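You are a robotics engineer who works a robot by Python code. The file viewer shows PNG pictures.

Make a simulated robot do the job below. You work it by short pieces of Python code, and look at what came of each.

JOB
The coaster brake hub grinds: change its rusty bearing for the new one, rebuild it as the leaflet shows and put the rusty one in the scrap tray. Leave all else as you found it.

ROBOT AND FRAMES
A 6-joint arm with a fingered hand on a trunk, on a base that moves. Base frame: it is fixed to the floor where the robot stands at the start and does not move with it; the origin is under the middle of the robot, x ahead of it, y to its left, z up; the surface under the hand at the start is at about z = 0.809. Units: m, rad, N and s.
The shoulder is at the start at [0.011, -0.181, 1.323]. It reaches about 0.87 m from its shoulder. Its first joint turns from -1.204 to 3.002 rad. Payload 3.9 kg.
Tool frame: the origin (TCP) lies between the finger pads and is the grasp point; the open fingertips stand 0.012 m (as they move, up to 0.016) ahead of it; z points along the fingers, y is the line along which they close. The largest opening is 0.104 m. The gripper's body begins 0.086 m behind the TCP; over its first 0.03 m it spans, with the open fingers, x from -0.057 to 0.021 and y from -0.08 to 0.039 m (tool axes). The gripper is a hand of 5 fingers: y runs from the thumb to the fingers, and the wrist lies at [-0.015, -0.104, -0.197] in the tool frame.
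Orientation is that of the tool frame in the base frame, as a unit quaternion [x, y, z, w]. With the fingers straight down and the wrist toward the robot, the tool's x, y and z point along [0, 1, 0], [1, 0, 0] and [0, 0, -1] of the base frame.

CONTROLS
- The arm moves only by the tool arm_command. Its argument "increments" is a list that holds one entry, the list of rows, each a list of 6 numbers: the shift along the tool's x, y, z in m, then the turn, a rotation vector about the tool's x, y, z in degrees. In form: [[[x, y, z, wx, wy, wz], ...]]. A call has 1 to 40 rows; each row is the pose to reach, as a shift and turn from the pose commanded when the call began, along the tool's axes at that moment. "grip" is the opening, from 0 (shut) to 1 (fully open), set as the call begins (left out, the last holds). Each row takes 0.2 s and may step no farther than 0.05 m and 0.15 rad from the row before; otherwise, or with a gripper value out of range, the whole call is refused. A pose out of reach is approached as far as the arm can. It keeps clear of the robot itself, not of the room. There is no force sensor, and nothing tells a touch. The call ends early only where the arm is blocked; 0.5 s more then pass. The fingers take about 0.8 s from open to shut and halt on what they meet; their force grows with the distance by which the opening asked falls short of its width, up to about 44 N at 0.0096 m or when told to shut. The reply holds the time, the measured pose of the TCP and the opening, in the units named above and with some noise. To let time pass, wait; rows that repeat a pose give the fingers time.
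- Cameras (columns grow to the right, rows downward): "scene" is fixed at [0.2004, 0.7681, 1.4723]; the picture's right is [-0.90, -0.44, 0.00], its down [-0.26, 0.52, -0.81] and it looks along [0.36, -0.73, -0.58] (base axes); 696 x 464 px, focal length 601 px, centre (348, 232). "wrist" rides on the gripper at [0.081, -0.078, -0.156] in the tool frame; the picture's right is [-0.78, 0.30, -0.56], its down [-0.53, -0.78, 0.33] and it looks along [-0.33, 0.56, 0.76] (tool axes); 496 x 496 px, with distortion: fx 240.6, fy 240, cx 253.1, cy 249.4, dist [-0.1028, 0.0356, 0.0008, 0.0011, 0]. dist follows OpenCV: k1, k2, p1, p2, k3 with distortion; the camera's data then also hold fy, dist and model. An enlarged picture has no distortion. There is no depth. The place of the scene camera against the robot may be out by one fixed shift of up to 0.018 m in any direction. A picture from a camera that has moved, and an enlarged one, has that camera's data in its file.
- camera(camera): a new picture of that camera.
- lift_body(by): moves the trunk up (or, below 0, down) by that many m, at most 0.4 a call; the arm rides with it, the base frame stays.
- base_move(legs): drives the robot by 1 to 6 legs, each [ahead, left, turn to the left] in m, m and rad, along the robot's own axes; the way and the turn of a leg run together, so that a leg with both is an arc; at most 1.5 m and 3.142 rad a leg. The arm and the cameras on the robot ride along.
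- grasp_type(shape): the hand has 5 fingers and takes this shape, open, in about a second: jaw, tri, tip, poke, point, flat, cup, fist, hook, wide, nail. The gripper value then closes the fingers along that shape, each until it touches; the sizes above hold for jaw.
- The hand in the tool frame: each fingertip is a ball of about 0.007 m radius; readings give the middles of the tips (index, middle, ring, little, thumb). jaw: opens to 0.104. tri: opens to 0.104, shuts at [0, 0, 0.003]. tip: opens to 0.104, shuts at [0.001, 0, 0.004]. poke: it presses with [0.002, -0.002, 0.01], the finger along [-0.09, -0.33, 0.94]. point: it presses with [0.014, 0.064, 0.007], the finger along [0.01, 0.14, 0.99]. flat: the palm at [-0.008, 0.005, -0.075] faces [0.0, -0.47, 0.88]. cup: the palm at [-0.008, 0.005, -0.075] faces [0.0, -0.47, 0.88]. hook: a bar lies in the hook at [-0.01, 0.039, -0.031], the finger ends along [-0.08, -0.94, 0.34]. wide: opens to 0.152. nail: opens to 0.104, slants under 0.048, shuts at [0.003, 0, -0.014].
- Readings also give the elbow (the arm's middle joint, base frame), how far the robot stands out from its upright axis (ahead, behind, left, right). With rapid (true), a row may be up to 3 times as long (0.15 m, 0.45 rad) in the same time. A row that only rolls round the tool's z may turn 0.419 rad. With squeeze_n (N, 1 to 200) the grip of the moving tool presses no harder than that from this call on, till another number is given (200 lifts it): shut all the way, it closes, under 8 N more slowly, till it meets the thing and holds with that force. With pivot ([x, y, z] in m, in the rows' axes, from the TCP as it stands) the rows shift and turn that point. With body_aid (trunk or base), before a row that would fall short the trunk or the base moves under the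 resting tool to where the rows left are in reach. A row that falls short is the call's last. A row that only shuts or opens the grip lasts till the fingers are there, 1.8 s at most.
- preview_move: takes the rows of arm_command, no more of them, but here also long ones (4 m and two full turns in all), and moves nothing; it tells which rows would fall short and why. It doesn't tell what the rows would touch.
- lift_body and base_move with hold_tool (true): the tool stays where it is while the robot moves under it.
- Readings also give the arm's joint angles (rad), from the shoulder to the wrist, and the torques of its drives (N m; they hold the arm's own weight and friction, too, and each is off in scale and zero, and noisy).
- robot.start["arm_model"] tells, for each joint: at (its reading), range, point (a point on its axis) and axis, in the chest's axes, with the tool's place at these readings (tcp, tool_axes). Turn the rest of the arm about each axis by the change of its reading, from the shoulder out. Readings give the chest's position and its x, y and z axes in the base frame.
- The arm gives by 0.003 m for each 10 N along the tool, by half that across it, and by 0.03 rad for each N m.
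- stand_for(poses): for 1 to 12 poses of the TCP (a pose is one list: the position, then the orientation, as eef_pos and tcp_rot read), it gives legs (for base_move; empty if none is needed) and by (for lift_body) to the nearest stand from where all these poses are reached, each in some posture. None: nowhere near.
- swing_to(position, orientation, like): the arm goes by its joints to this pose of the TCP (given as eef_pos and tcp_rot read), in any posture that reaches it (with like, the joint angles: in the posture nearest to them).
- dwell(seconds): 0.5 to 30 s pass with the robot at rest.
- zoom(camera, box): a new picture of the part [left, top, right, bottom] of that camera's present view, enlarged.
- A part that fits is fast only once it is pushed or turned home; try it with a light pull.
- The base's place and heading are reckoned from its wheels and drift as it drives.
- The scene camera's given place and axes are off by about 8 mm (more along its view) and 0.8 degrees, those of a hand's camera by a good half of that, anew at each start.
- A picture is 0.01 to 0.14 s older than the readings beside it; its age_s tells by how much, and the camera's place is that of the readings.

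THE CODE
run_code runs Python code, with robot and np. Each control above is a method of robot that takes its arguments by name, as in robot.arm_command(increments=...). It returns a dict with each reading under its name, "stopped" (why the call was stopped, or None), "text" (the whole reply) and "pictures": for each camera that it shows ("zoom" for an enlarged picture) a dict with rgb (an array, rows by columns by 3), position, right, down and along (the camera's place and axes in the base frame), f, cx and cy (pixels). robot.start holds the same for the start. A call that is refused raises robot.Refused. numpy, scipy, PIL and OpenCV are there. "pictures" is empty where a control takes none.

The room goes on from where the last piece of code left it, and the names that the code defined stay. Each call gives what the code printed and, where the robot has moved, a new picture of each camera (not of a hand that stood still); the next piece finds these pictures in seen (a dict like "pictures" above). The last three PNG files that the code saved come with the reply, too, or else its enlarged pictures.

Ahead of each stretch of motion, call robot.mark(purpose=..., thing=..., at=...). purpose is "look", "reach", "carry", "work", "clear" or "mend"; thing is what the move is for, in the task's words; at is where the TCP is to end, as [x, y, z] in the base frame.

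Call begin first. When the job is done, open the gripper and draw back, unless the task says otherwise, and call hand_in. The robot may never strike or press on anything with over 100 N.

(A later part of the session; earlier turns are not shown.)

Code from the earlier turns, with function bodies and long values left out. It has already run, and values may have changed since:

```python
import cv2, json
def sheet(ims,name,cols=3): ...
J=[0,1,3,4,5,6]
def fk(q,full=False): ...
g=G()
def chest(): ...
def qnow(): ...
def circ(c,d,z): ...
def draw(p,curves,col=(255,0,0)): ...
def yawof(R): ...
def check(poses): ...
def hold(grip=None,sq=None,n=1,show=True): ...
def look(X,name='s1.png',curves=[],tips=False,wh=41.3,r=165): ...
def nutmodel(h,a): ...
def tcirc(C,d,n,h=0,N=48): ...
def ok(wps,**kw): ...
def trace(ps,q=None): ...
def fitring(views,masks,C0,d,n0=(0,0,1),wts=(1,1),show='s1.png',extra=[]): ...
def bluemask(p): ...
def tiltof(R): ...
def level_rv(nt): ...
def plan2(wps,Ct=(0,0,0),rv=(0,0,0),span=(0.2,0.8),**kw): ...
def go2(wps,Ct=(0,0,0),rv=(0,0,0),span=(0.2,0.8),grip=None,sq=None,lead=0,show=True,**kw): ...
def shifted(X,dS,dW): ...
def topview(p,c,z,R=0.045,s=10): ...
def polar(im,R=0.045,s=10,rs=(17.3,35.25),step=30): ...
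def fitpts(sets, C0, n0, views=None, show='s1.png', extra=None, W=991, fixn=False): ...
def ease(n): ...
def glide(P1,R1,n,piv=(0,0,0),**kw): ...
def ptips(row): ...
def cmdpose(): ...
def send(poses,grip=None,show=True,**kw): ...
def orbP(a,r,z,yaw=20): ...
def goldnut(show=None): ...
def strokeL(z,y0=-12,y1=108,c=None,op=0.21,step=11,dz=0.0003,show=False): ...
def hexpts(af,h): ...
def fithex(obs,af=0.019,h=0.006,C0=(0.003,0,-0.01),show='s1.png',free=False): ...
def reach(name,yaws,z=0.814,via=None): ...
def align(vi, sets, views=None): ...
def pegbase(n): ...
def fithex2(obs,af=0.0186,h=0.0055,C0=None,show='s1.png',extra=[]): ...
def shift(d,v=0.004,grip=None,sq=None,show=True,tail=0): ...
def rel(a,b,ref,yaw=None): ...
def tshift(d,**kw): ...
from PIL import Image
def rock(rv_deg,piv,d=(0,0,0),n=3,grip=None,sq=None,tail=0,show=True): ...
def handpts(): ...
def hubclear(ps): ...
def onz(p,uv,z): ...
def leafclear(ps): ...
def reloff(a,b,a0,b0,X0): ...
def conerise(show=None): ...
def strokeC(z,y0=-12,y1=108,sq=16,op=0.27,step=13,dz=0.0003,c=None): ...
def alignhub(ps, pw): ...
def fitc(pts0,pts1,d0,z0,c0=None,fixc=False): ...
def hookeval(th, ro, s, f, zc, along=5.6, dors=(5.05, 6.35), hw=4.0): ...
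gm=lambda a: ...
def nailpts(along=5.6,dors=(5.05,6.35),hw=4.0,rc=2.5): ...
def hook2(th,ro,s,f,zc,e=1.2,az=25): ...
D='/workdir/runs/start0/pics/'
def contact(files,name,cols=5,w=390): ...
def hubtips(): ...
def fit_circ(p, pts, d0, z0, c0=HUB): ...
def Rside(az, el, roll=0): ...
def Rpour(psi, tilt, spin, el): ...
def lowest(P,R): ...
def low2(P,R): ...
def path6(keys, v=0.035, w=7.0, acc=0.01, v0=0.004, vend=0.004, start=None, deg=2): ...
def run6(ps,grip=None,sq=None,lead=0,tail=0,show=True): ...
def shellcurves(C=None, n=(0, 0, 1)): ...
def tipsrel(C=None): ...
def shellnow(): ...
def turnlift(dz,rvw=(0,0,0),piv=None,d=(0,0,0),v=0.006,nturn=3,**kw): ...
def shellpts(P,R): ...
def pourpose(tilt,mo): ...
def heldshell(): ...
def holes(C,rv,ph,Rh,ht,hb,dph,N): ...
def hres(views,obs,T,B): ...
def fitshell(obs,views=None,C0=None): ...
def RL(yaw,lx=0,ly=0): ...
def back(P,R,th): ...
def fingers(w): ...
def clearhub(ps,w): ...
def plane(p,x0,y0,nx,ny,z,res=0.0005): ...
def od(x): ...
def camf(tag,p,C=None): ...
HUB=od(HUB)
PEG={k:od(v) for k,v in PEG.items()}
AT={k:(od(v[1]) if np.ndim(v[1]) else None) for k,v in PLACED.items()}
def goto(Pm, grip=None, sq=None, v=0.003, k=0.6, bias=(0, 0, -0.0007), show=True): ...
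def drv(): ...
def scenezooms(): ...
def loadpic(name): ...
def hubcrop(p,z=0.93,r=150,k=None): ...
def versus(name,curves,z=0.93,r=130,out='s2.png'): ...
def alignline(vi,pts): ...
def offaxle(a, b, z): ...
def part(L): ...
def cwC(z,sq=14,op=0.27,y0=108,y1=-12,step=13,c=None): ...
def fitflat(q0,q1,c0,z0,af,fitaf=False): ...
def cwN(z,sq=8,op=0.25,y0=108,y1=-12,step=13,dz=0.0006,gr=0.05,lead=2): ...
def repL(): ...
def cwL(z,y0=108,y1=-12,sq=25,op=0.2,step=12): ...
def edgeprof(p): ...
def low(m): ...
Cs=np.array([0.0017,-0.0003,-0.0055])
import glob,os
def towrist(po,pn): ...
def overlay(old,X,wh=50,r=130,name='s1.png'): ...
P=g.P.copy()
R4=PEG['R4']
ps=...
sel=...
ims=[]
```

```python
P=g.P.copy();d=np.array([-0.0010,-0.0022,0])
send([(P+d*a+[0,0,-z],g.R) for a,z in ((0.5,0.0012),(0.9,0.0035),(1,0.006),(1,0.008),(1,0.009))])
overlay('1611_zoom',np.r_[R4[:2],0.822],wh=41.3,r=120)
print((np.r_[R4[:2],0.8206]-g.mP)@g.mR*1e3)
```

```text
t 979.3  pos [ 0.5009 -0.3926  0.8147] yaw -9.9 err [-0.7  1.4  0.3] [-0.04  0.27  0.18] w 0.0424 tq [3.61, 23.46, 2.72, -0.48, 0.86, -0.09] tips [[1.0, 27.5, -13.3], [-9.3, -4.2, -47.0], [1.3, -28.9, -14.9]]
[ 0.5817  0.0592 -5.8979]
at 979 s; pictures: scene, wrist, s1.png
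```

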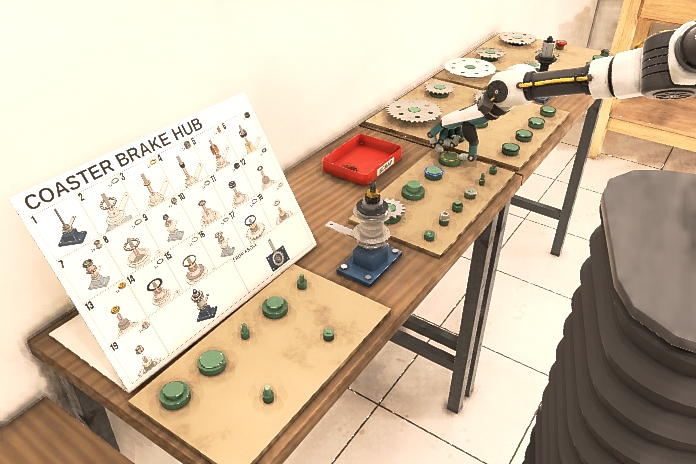

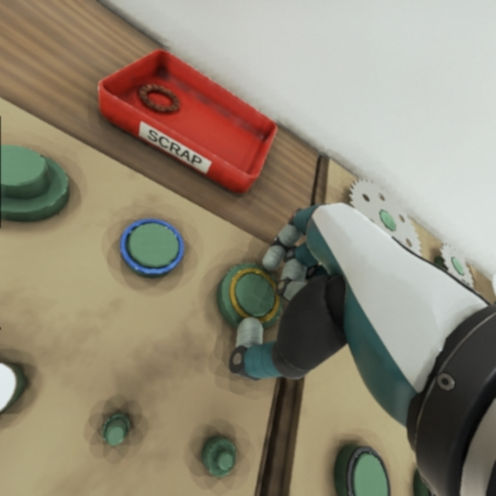

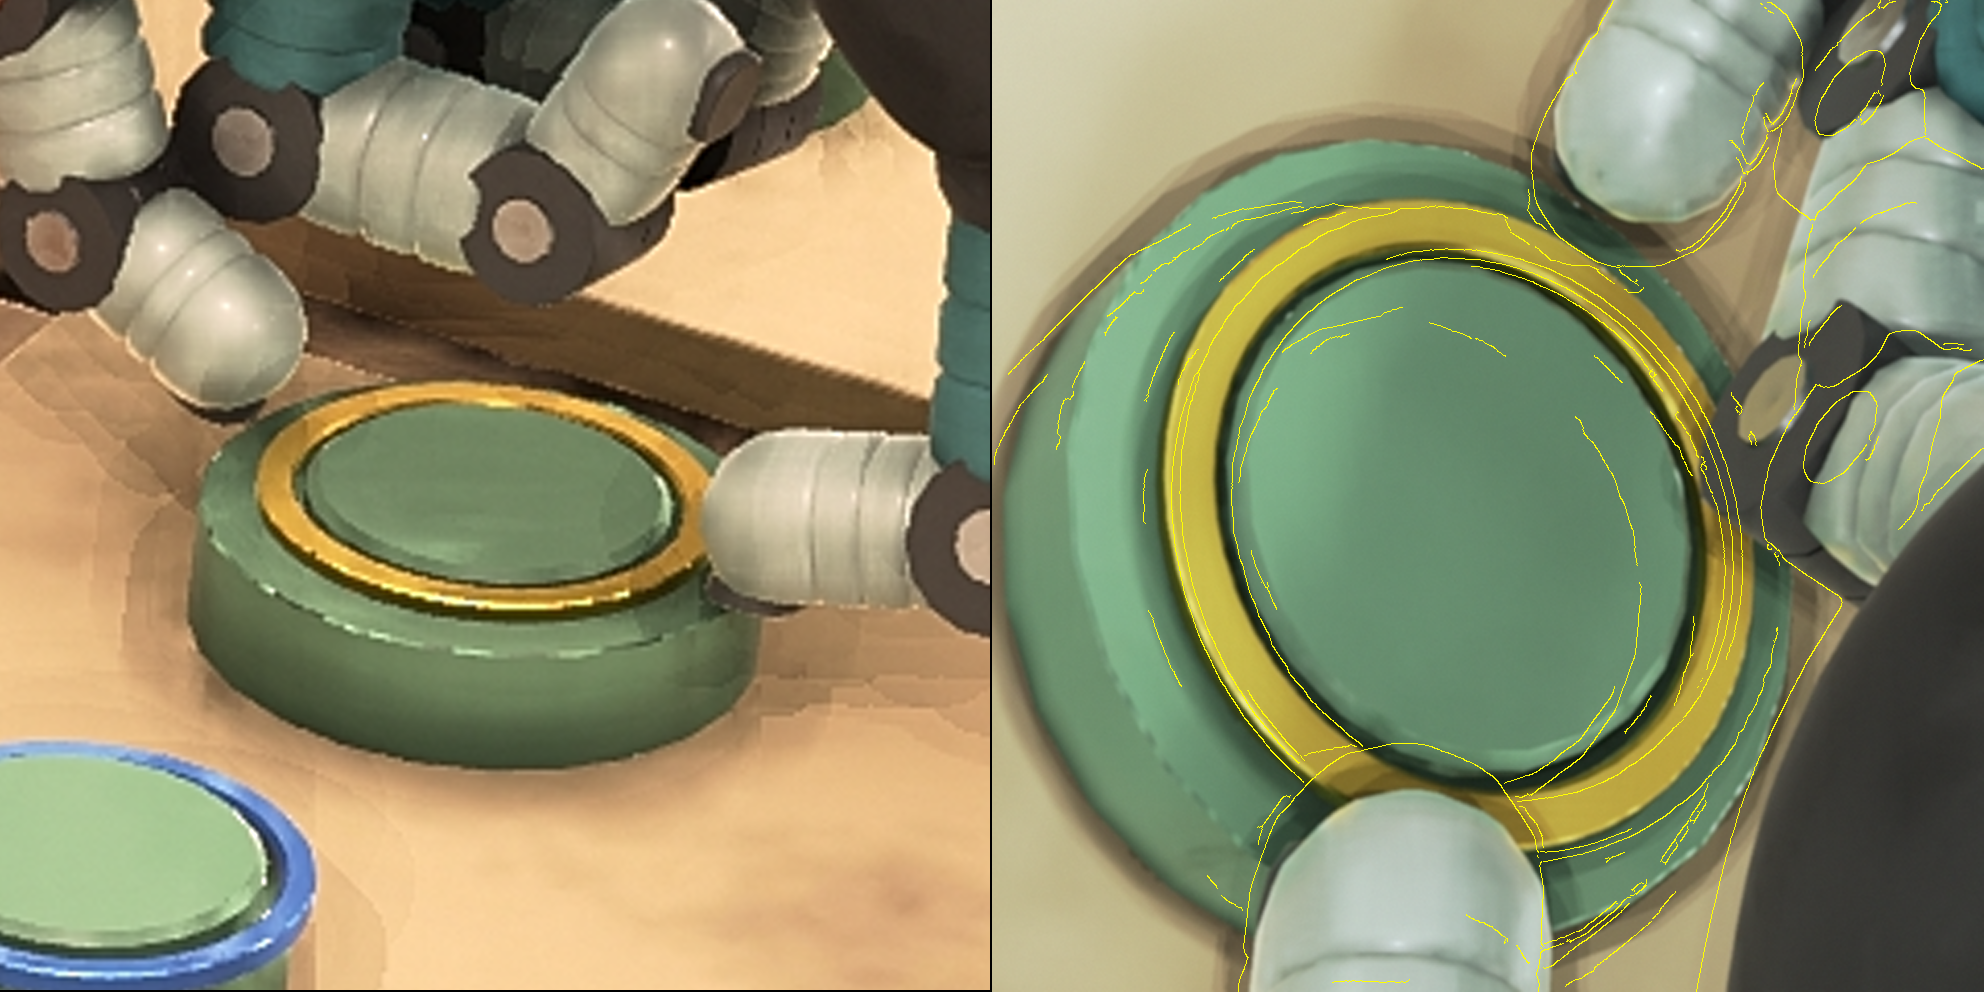

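```python
shift([0,0.0003,-0.0006],v=0.002,show=False)
hold(0,5)
if 0.031<g.r['gripper_width']<0.039:
    robot.mark(purpose='carry',thing='gold spacer 15',at=[0.513,0.014,0.92])
    shift([0,0,0.012],v=0.003)
overlay('1611_zoom',g.mP+g.mR@Cs,wh=41.3,r=120)
```

```text
t 980.8  pos [ 0.5001 -0.3931  0.8154] yaw -9.9 err [-1.4  0.6  1.6] [ 0.14 -0.16  0.22] w 0.0357 tq [3.3, 22.37, 2.8, -0.38, 0.61, -0.13] tips [[2.7, 25.1, -14.7], [-8.3, -4.1, -51.7], [2.3, -26.0, -14.5]]
t 981.8  pos [ 0.5014 -0.3942  0.8247] yaw -9.9 err [-0.1 -0.5 -1.1] [ 0.22 -0.08  0.22] w 0.0351 tq [3.17, 24.45, 2.7, -0.49, 1.03, -0.02] tips [[2.7, 25.1, -14.7], [-9.4, -3.4, -57.6], [2.3, -26.0, -14.5]]
at 982 s; pictures: scene, wrist, s1.png
```

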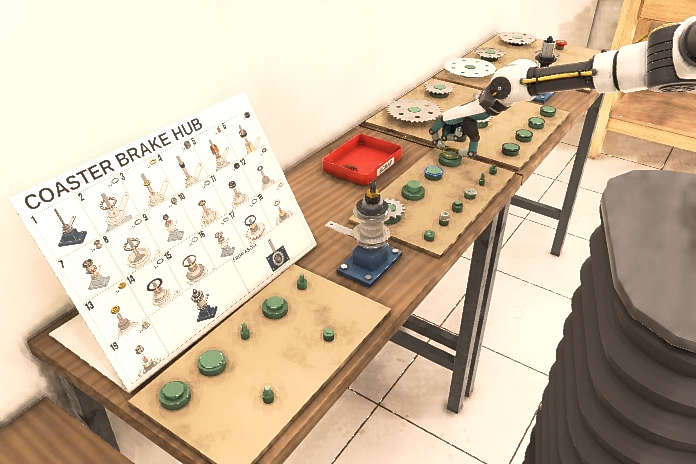

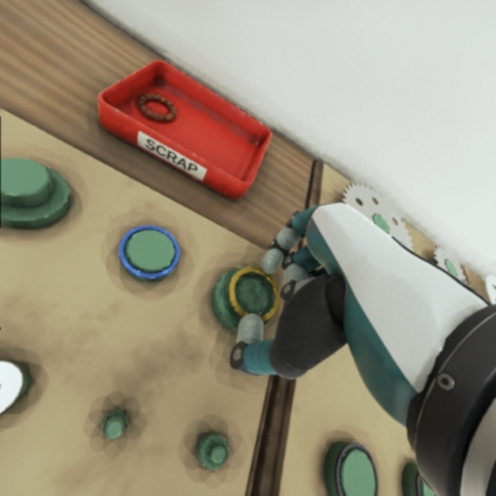

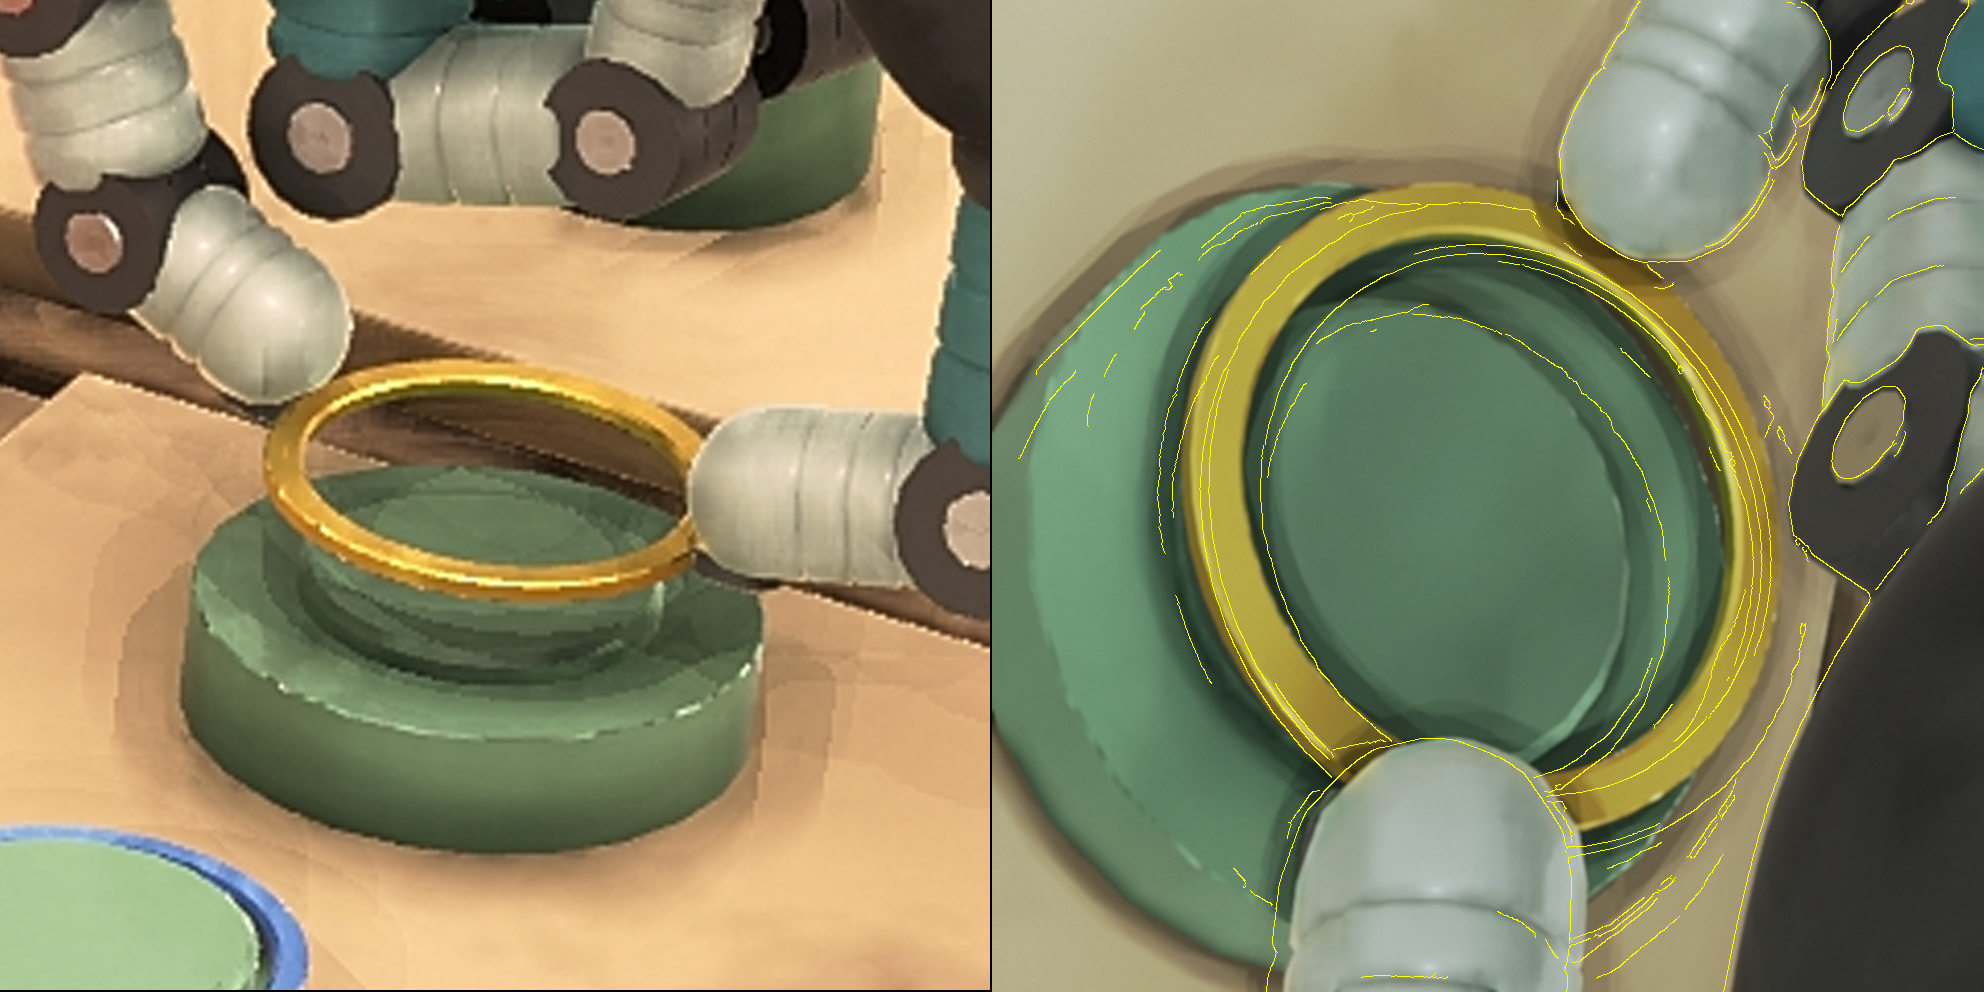

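```python
sets=[(0,0.0423,0,[(265,450),(290,405),(360,372),(450,359),(560,368),(650,398),(710,435),(680,556),(600,580),(510,585),(400,567),(320,530),(275,485)]),
      (1,0.0423,0,[(1440,183),(1340,203),(1260,265),(1207,360),(1193,460),(1210,570),(1260,675),(1330,752),(1560,212),(1680,290),(1750,400),(1778,520),(1765,650),(1700,765),(1600,825)])]
C,n,e=fitpts(sets,g.mP+g.mR@Cs,[0,0,1],extra=[(0.0423,0),(0.0355,0)])
print(C,n,e,'tool',(C-g.mP)@g.mR*1e3,'n tool',n@g.mR,np.degrees(level_rv(n@g.mR)))
```

```text
[ 0.5005 -0.3931  0.8328] [ 0.0019 -0.0001  1.    ] 0.29797548360940135 tool [ 1.9316 -0.8346 -7.9757] n tool [ 0.1261  0.0339 -0.9914] [-1.9493  7.2452  0.    ]
at 982 s; pictures: s1.png
```

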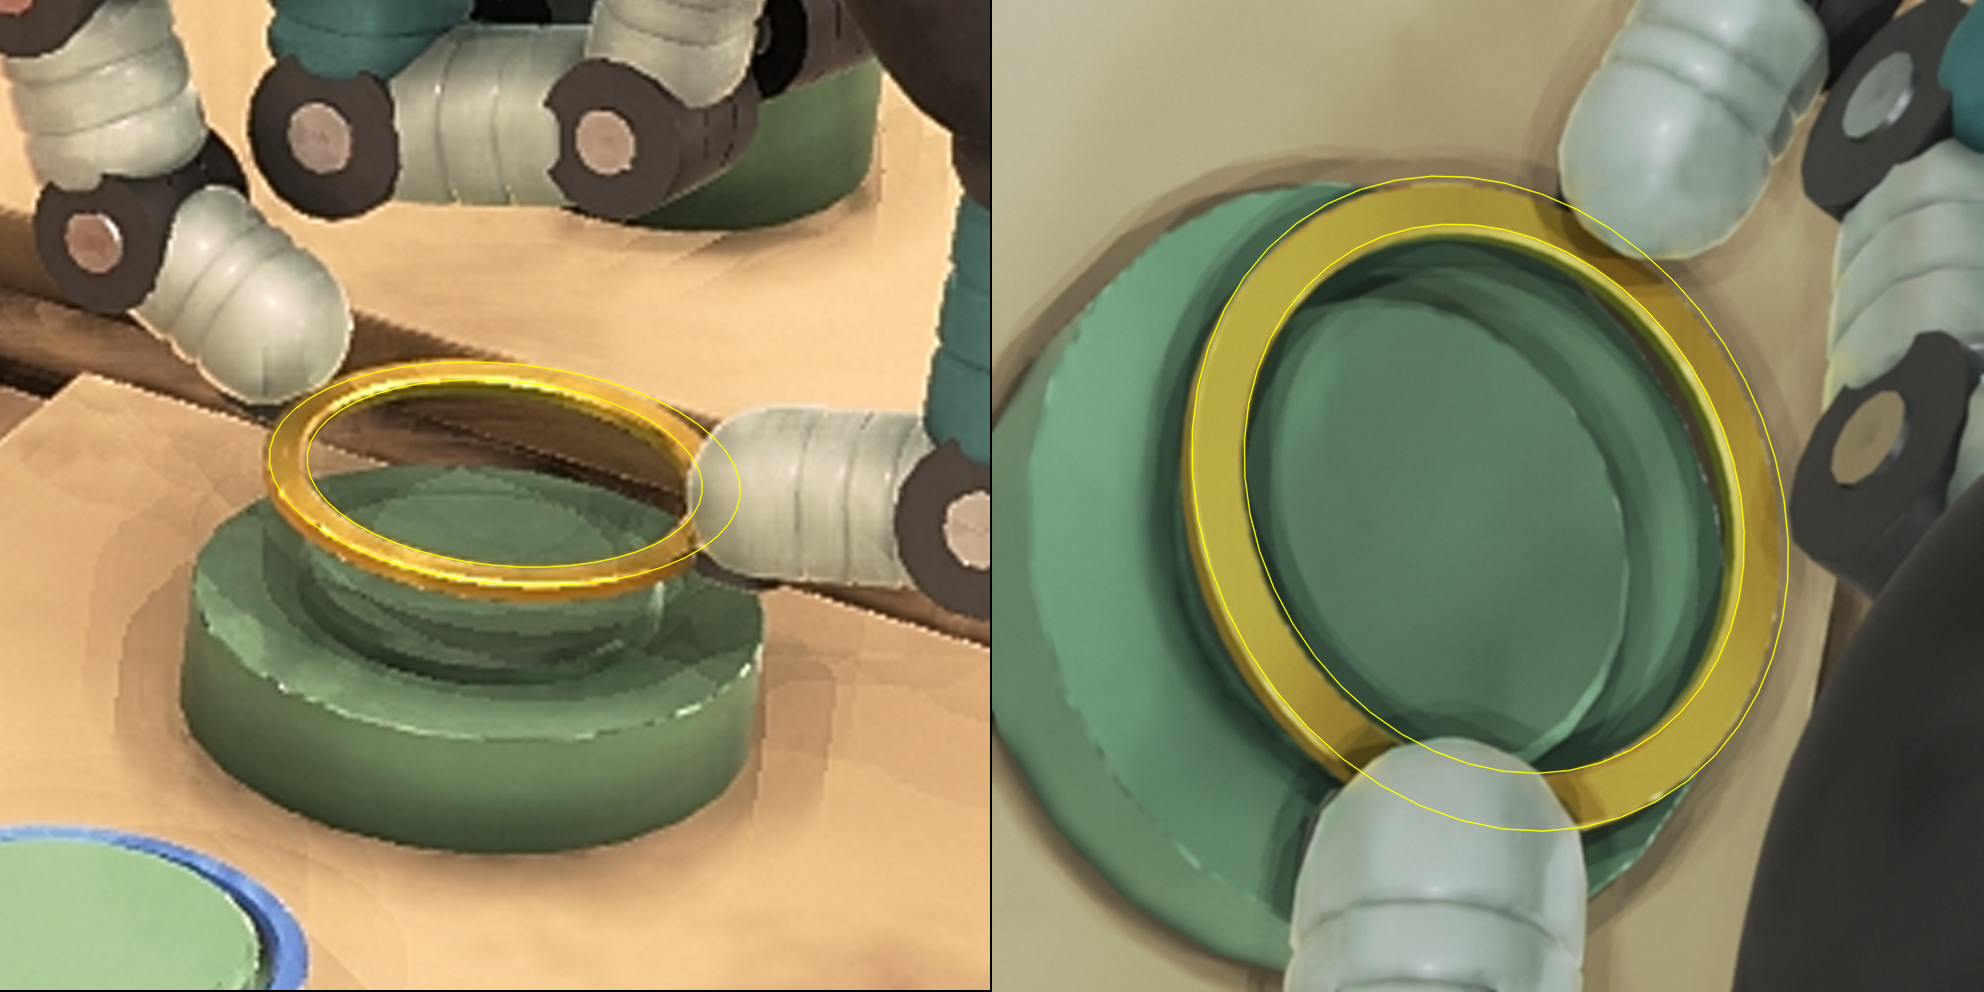

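```python
Csp=np.array([0.0020,-0.0003,-0.0073]);c0=g.P+g.R@Csp
hx,hy=HUB[0]+0.0022,HUB[1]+0.0007
ps=plan2([(c0[0],c0[1],0.87,-10),(0.512,-0.28,0.935,-8),(0.522,-0.08,1.0,28),(hx,hy,0.998,55),(hx,hy,0.9385,55,0.011)],Ct=Csp,rv=np.radians([-1.9,7.1,0]),v=0.033,acc=0.006,blend=0.035,vend=0.002)
print(len(ps));run6(ps)
look(np.r_[HUB,0.94],'s1.png',wh=45,r=135)
```

```text
24
Traceback (most recent call last):
  File "code17", line 4, in ikd
    c,A=chest();q,e=ik(A.T@(np.array(P)-c),A.T@R,QD if seed is None else seed,it=60)
                    ~~^^^^^^^^^^^^^^^^^^^^^^^^^^^^^^^^^^^^^^^^^^^^^^^^^^^^^^^^^^^^^^
  File "code7", line 22, in ik
    pp,RR,ps,ax=fk(q,True)
                ~~^^^^^^^^
  File "code7", line 14, in fk
    Ri=rodr(JA[i],q[i]-q0[i]);ti=JP[i]-Ri@JP[i]
  File "code7", line 9, in rodr
    K=np.array([[0,-a[2],a[1]],[a[2],0,-a[0]],[-a[1],a[0],0]]);return np.eye(3)+np.sin(t)*K+(1-np.cos(t))*K@K
                                                                                ~~~~~~~~~^~
ValueError: operands could not be broadcast together with shapes (2,) (3,3)
at 982 s; pictures: scene, wrist
```

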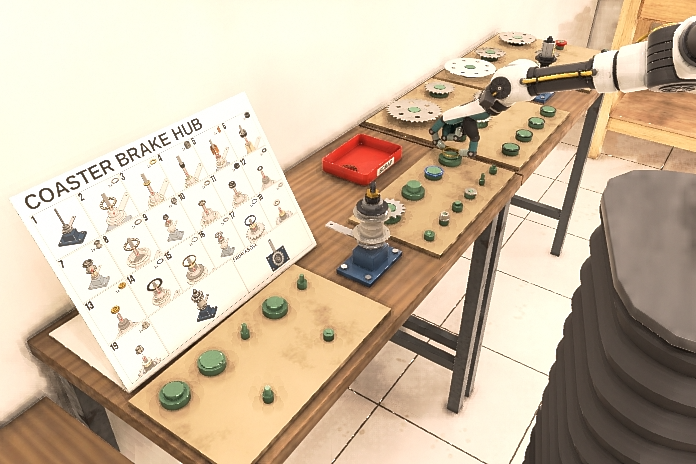

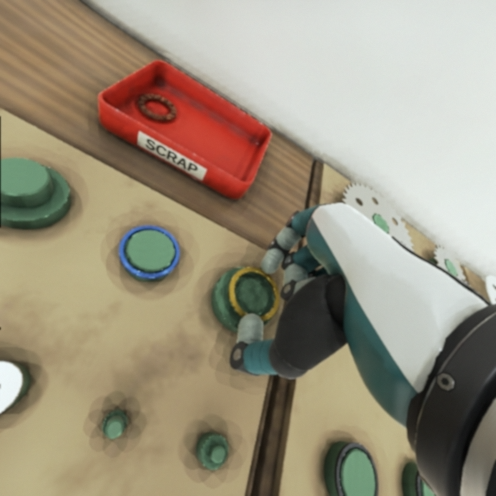

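```python
print(robot.start['arm_model'] if len(str(robot.start['arm_model']))<2500 else str(robot.start['arm_model'])[:2500])
print(check(ps))
```

```text
{'at': [-0.49707, 1.88373, 0.0, 2.13611, 0.79884, -0.5805, 1.20009], 'range': [[-1.15192, 2.96706], [-0.40143, 2.56563], [0.0, 0.0], [0.03491, 2.51327], [-2.86234, 2.86234], [-2.00713, 2.00713], [-3.00197, 3.00197]], 'point': [[0.0395, -0.1066, 0.0015], [0.0395, -0.1763, 0.0017], [0.0541, -0.2706, 0.029], [0.1143, -0.4908, 0.0783], [0.1965, -0.4656, 0.0243], [0.3791, -0.3832, -0.054], [0.4123, -0.3835, -0.0978]], 'axis': [[0.0, -1.0, 0.0038], [-0.8792, 0.0018, 0.4765], [0.0, 0.0, 0.0], [0.4533, 0.3111, 0.8353], [0.6638, 0.5075, -0.5493], [0.7424, -0.3588, 0.5657], [0.6045, -0.0053, -0.7966]], 'slides': [False, False, False, False, False, False, False], 'tcp': [0.4842, -0.3695, -0.2509], 'tool_axes': [[0.0002, 1.0, -0.0065], [1.0, -0.0002, 0.0033], [0.0033, -0.0065, -1.0]]}
row 7, 8, 9, 10 (row 7: the arm can't take that pose from this posture; short by 0.006 m and 0.0 rad; another posture of the arm reaches the last pose; with body_aid the robot looks for a place from which the rows are in reach)
at 982 s; pictures: scene, wrist
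```

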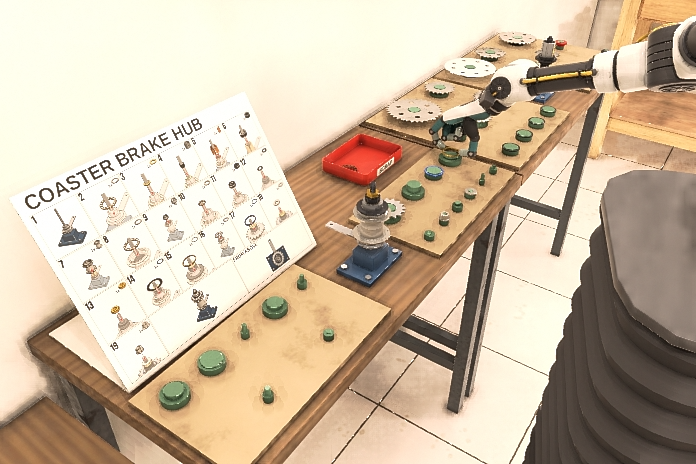

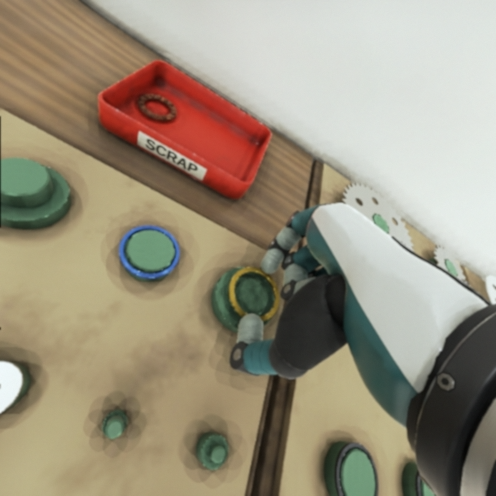

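```python
q0=np.array(robot.start['arm_model']['at'])[J]
c_,A_=chest();print(c_+A_@fk(qnow())[0],g.mP)
ps=plan2([(c0[0],c0[1],0.865,-10),(0.528,-0.28,0.912,-10),(0.528,-0.075,1.0,15),(hx,hy,0.998,50),(hx,hy,0.9385,55,0.011)],Ct=Csp,rv=np.radians([-1.9,7.1,0]),v=0.033,acc=0.006,blend=0.035,vend=0.002)
print(len(ps),check(ps),trace(ps)[:3])
print(np.array([np.r_[(P+R@Csp),yawof(R)] for P,R in ps]).round(3))
```

```text
[ 0.4988 -0.3925  0.8292] [ 0.5014 -0.3942  0.8247]
25 None (np.float64(9.416914142233668e-05), np.float64(0.16033407424259877), np.float64(0.5209675459479232))
[[  0.501  -0.393   0.84  -10.086]
 [  0.501  -0.392   0.853 -10.043]
 [  0.503  -0.384   0.868 -10.003]
 [  0.508  -0.362   0.878 -10.   ]
 [  0.515  -0.336   0.889 -10.   ]
 [  0.522  -0.307   0.901  -9.978]
 [  0.526  -0.277   0.913  -8.857]
 [  0.528  -0.248   0.926  -6.059]
 [  0.528  -0.218   0.939  -2.451]
 [  0.528  -0.188   0.951   1.155]
 [  0.528  -0.159   0.964   4.761]
 [  0.528  -0.129   0.977   8.365]
 [  0.528  -0.099   0.989  12.062]
 [  0.527  -0.069   0.998  18.14 ]
 [  0.524  -0.048   0.999  25.464]
 [  0.521  -0.029   0.999  32.725]
 [  0.518  -0.013   0.999  38.992]
 [  0.516   0.      0.998  43.958]
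 [  0.515   0.009   0.994  47.622]
 [  0.514   0.013   0.985  50.139]
 [  0.514   0.015   0.975  51.744]
 [  0.514   0.015   0.964  52.738]
 [  0.514   0.015   0.953  53.642]
 [  0.514   0.015   0.943  54.477]
 [  0.514   0.015   0.938  54.882]]
at 982 s; pictures: scene, wrist
```

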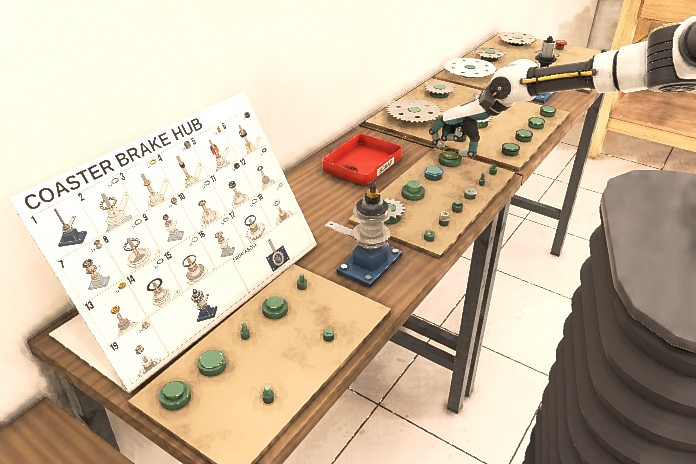

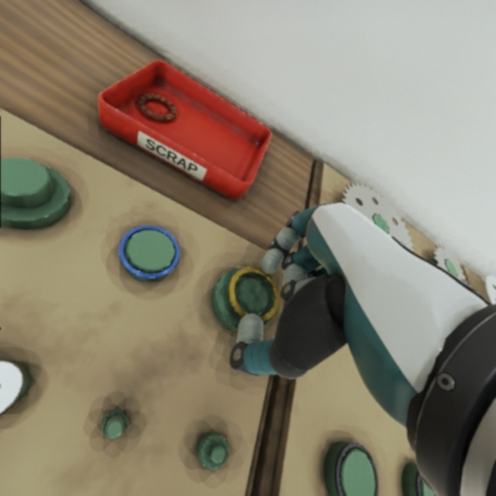

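```python
ps=plan2([(c0[0],c0[1],0.865,-10),(0.528,-0.28,0.912,-10),(0.528,-0.075,1.0,15),(hx,hy,0.998,53),(hx,hy,0.9392,55,0.010)],Ct=Csp,rv=np.radians([-1.9,7.1,0]),v=0.033,acc=0.005,blend=0.035,vend=0.001)
run6(ps)
look(np.r_[HUB,0.94],'s1.png',wh=45,r=135)
```

```text
t 988.5  pos [0.5137 0.016  0.9304] yaw 54.9 err [-1.3  0.7 -1.4] [-0.12 -0.02  0.03] w 0.0346 tq [7.45, 9.65, 6.75, -0.12, 0.68, -0.12] tips [[2.1, 23.9, -12.9], [-9.4, -3.4, -57.6], [1.3, -25.2, -14.7]]
at 989 s; pictures: scene, wrist, s1.png
```

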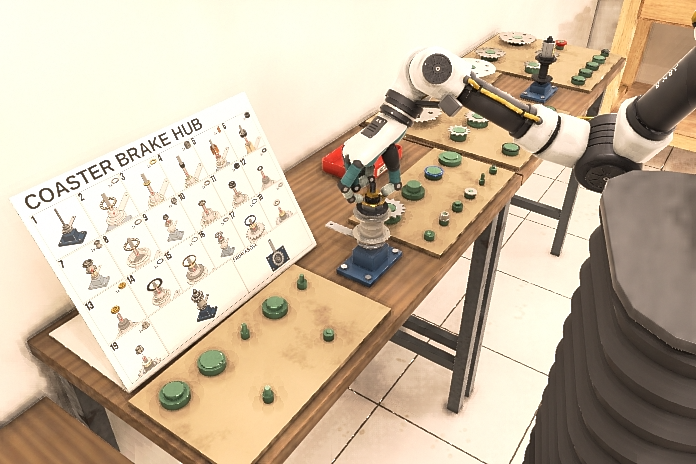

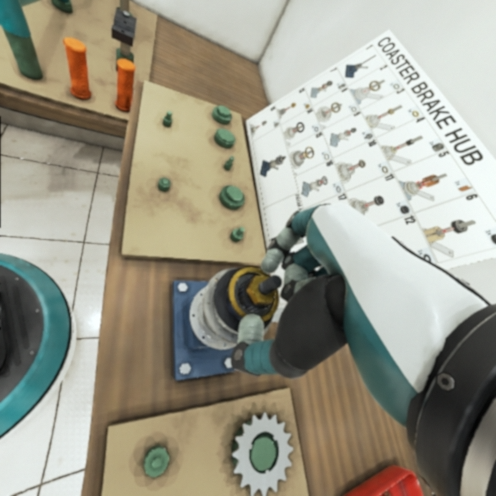

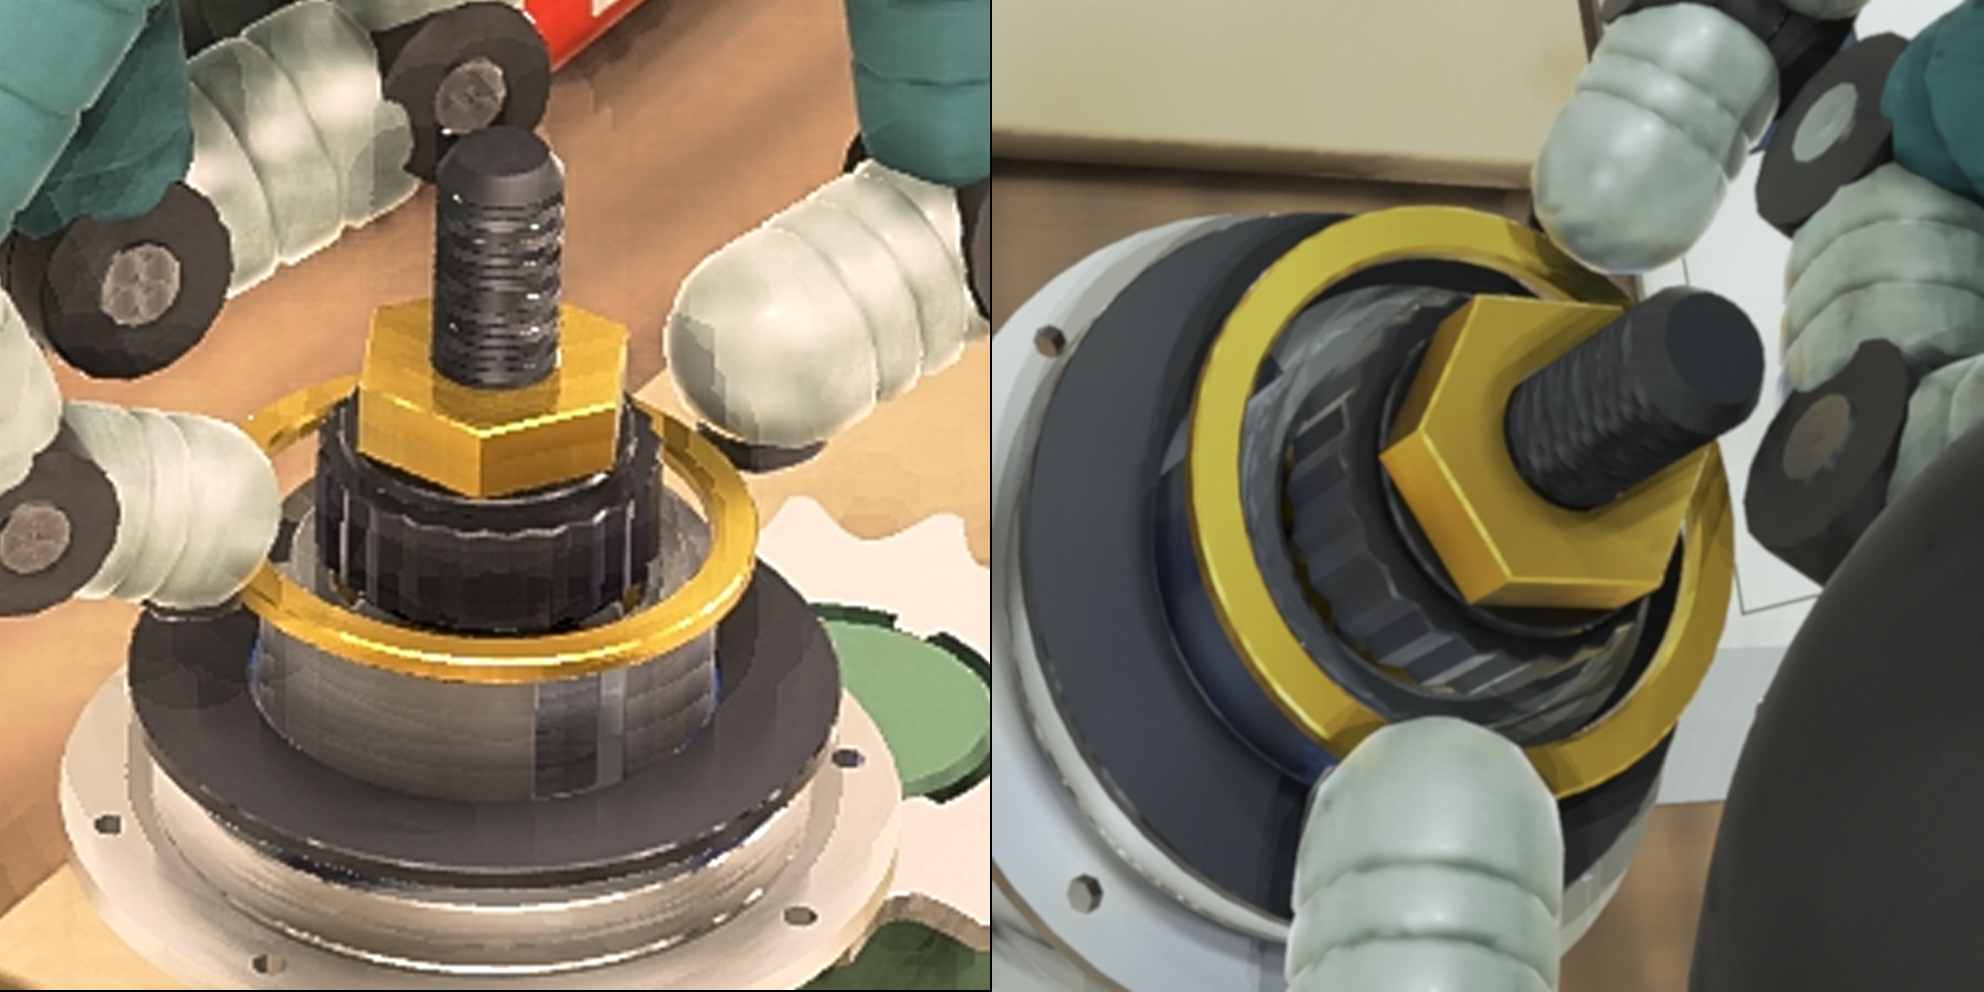

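```python
alignhub((501,153),(1713,352))
sets=[(0,0.0417,0,[(250,420),(300,392),(352,378),(640,395),(700,432),(745,485),(755,530),(725,590),(650,635),(560,657),(470,659),(380,645),(300,614),(250,580)]),
      (0,0.0351,0,[(713,520),(695,565),(640,607),(560,630),(470,634),(380,620),(300,585)]),
      (1,0.0417,0,[(1425,206),(1330,226),(1255,287),(1207,375),(1194,470),(1212,580),(1260,675),(1335,750),(1530,228),(1725,480),(1733,570),(1715,670),(1655,755),(1570,795)]),
      (1,0.0351,0,[(1430,249),(1350,268),(1283,322),(1247,400),(1242,490),(1262,580),(1310,665),(1375,718),(1560,748),(1640,705),(1685,620)])]
C,n,e=fitpts(sets,np.r_[HUB,0.939],[0,0,1],show=None)
sheet([draw(p,[tcirc(C,0.0351,n),tcirc(C,0.0417,n),circ(HUB,0.0346,0.9345)],(0,255,255)) for p in g.views],'s1.png')
print(C,n,e,'off',(C[:2]-HUB)*1e3,'tool',(C-g.mP)@g.mR*1e3)
```

```text
shift [-6.9  0.9]
shift [-11.8   9.9]
[0.5123 0.0153 0.9391] [-0.0164 -0.0201  0.9997] 0.20320115360148555 off [0.6732 0.5274] tool [ 1.7857 -1.1292 -8.5886]
at 989 s; pictures: s1.png
```

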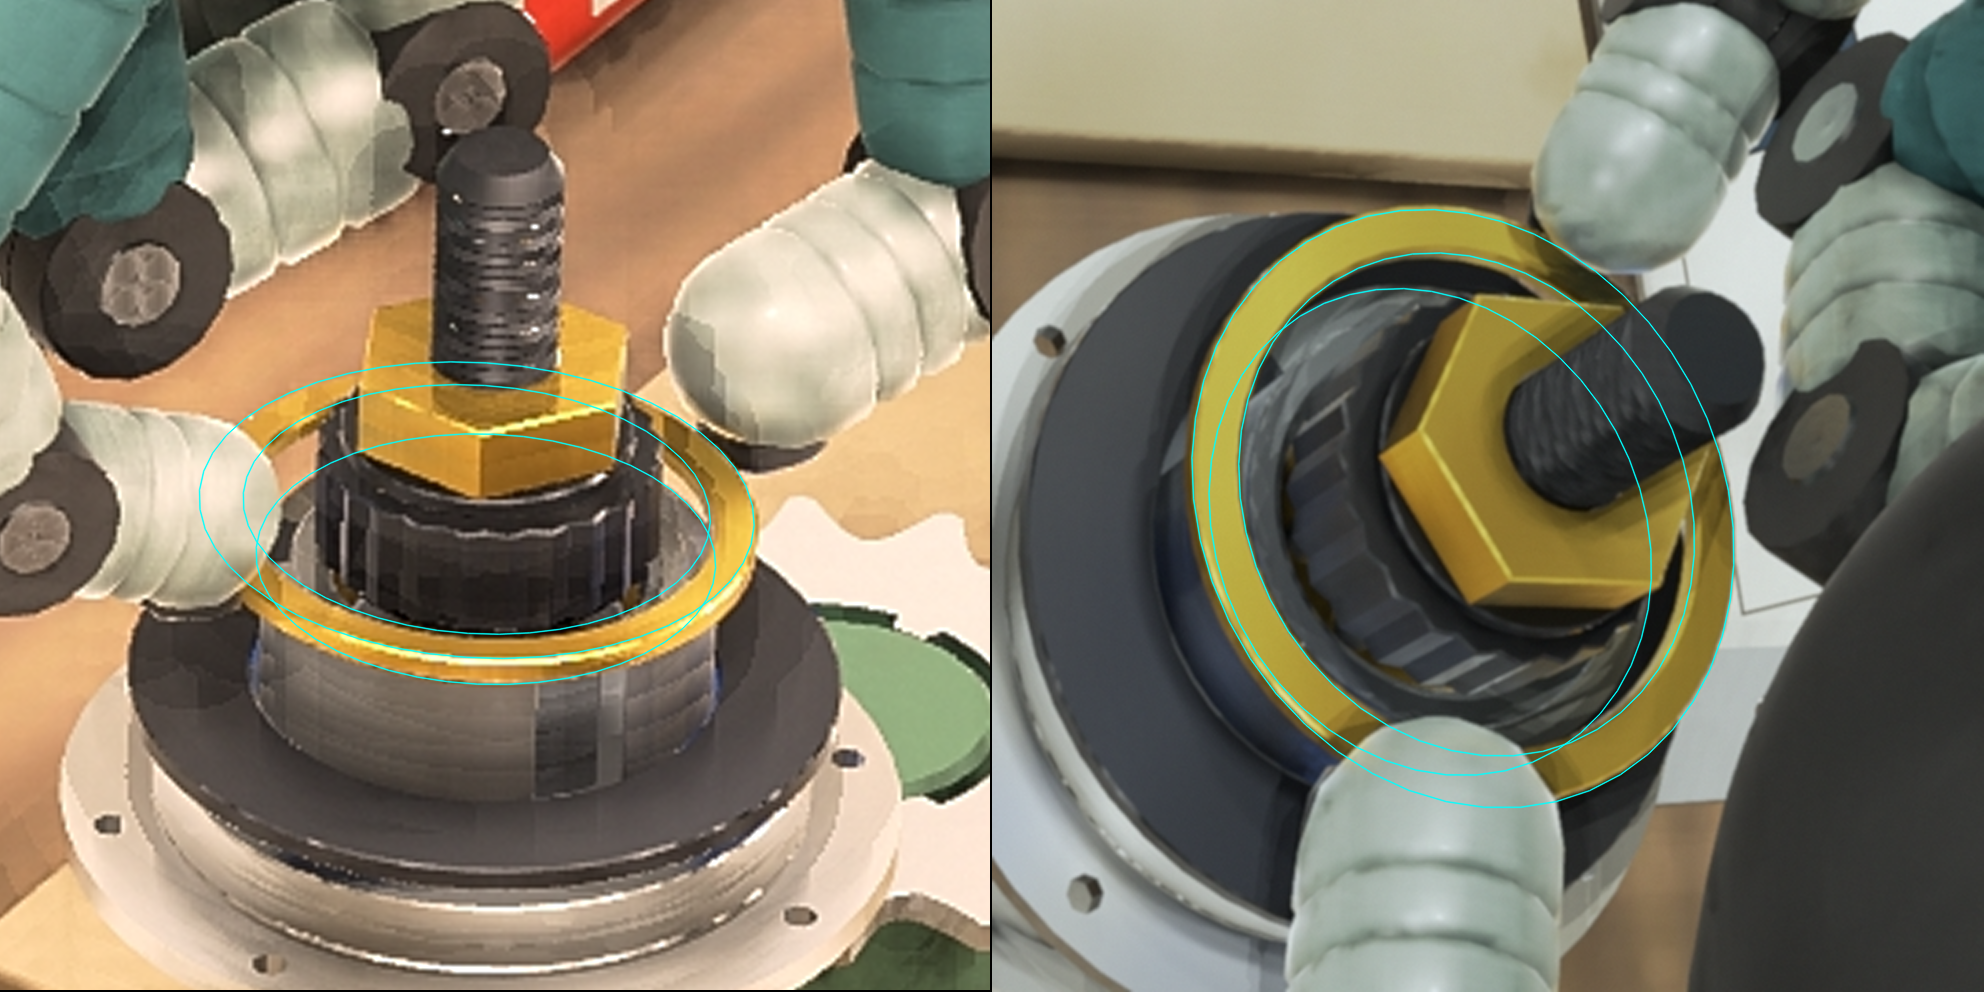

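```python
P=g.P.copy()
send([(P+d,g.R) for d in np.array([[-0.0005,-0.0005,-0.0005],[-0.0006,-0.0005,-0.0016],[-0.0006,-0.0005,-0.0029],[-0.0006,-0.0005,-0.0042]])])
look(np.r_[HUB,0.937],'s1.png',wh=45,r=135)
```

```text
t 989.6  pos [0.514  0.0145 0.9273] yaw 54.9 err [-0.4 -0.3 -0.2] [-0.07  0.01  0.03] w 0.0345 tq [6.99, 8.73, 6.28, -0.1, 0.78, -0.15] tips [[1.9, 25.7, -13.4], [-9.4, -3.4, -57.6], [1.3, -25.2, -14.7]]
at 990 s; pictures: scene, wrist, s1.png
```

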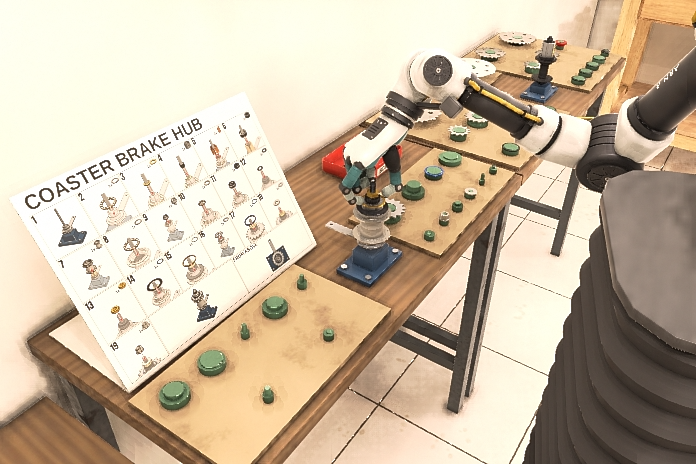

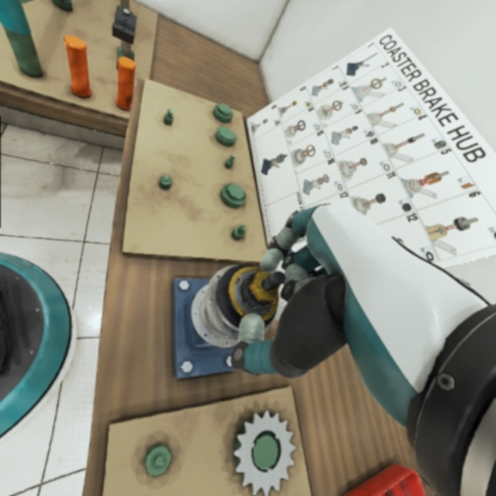

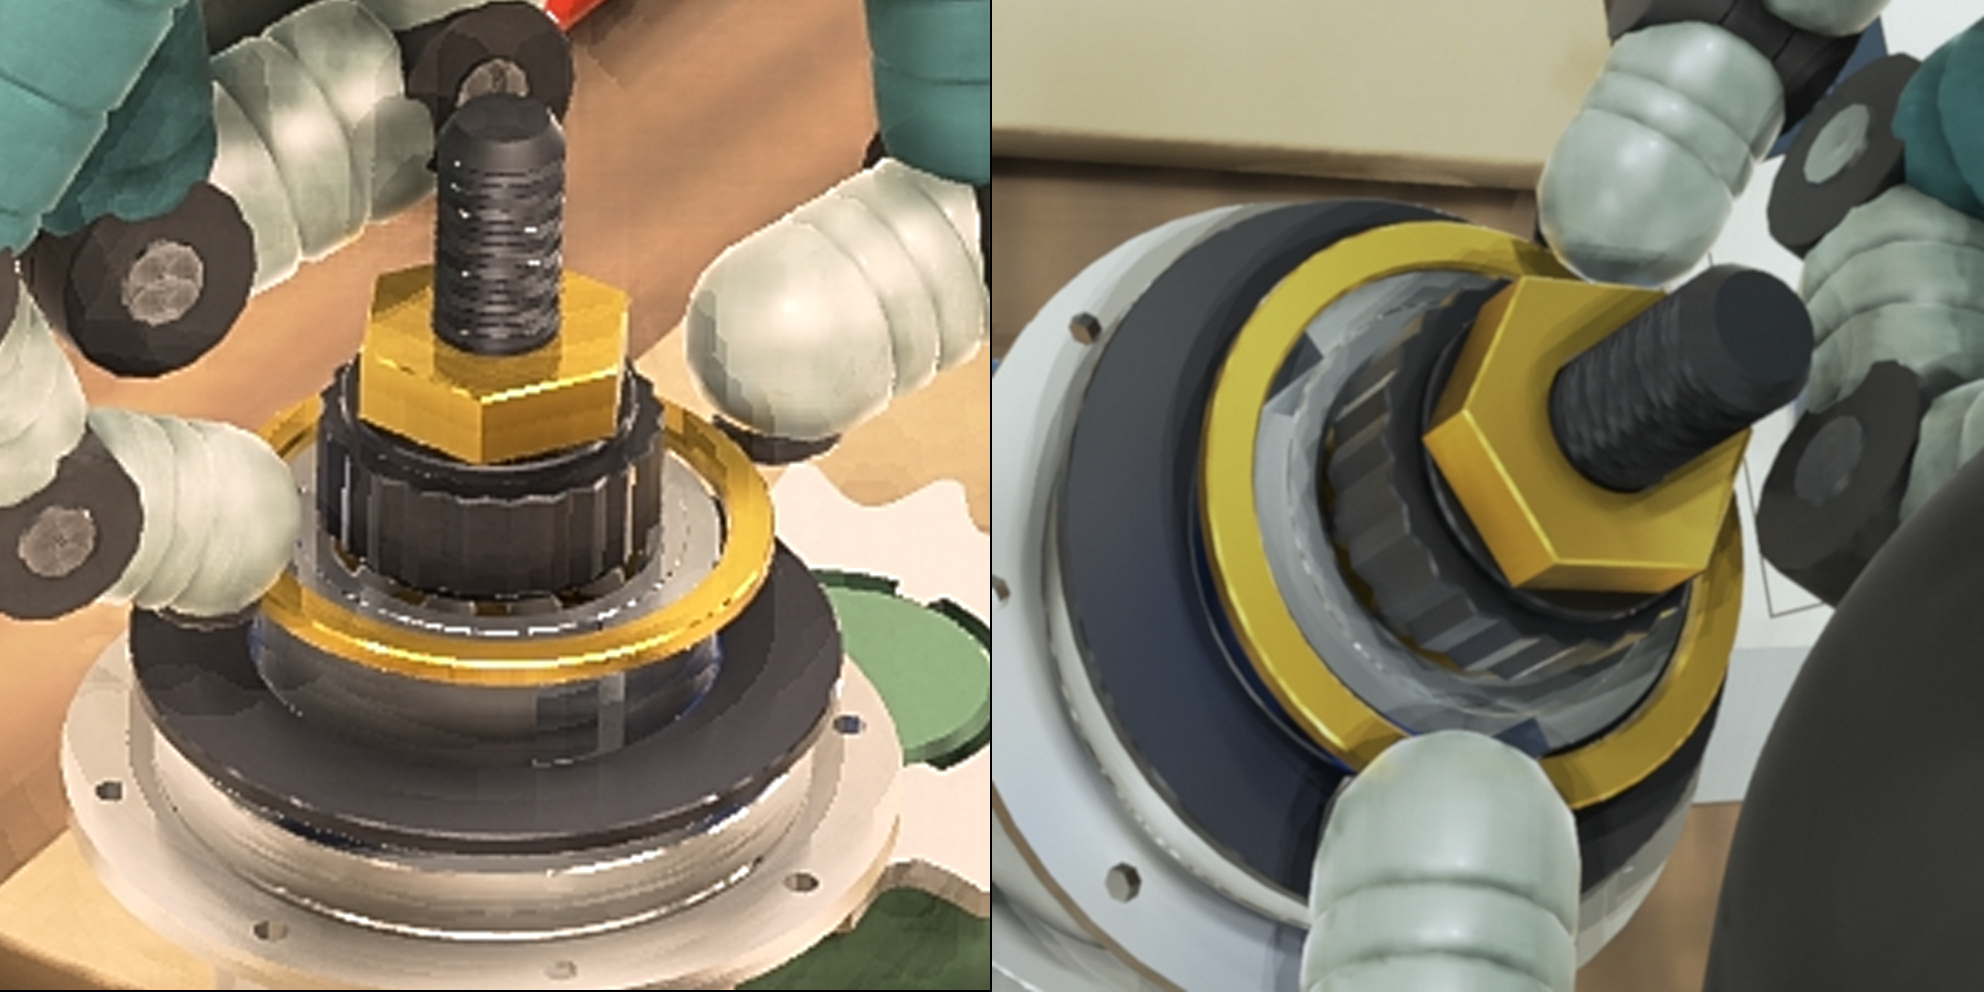

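```python
P=g.P.copy()
send([(P+d,g.R) for d in np.array([[0.0004,0.0001,-0.0003],[0.0005,0.0002,-0.0012],[0.0005,0.0002,-0.0023],[0.0005,0.0002,-0.0034]])])
look(np.r_[HUB,0.935],'s1.png',wh=45,r=135)
```

```text
t 990.7  pos [0.5138 0.015  0.9248] yaw 54.9 err [-1.1  0.   0.7] [-0.05 -0.03  0.02] w 0.0345 tq [7.65, 8.8, 6.26, -0.27, 0.83, -0.18] tips [[1.9, 25.7, -13.4], [-9.4, -3.4, -57.6], [1.3, -25.2, -14.7]]
at 991 s; pictures: scene, wrist, s1.png
```

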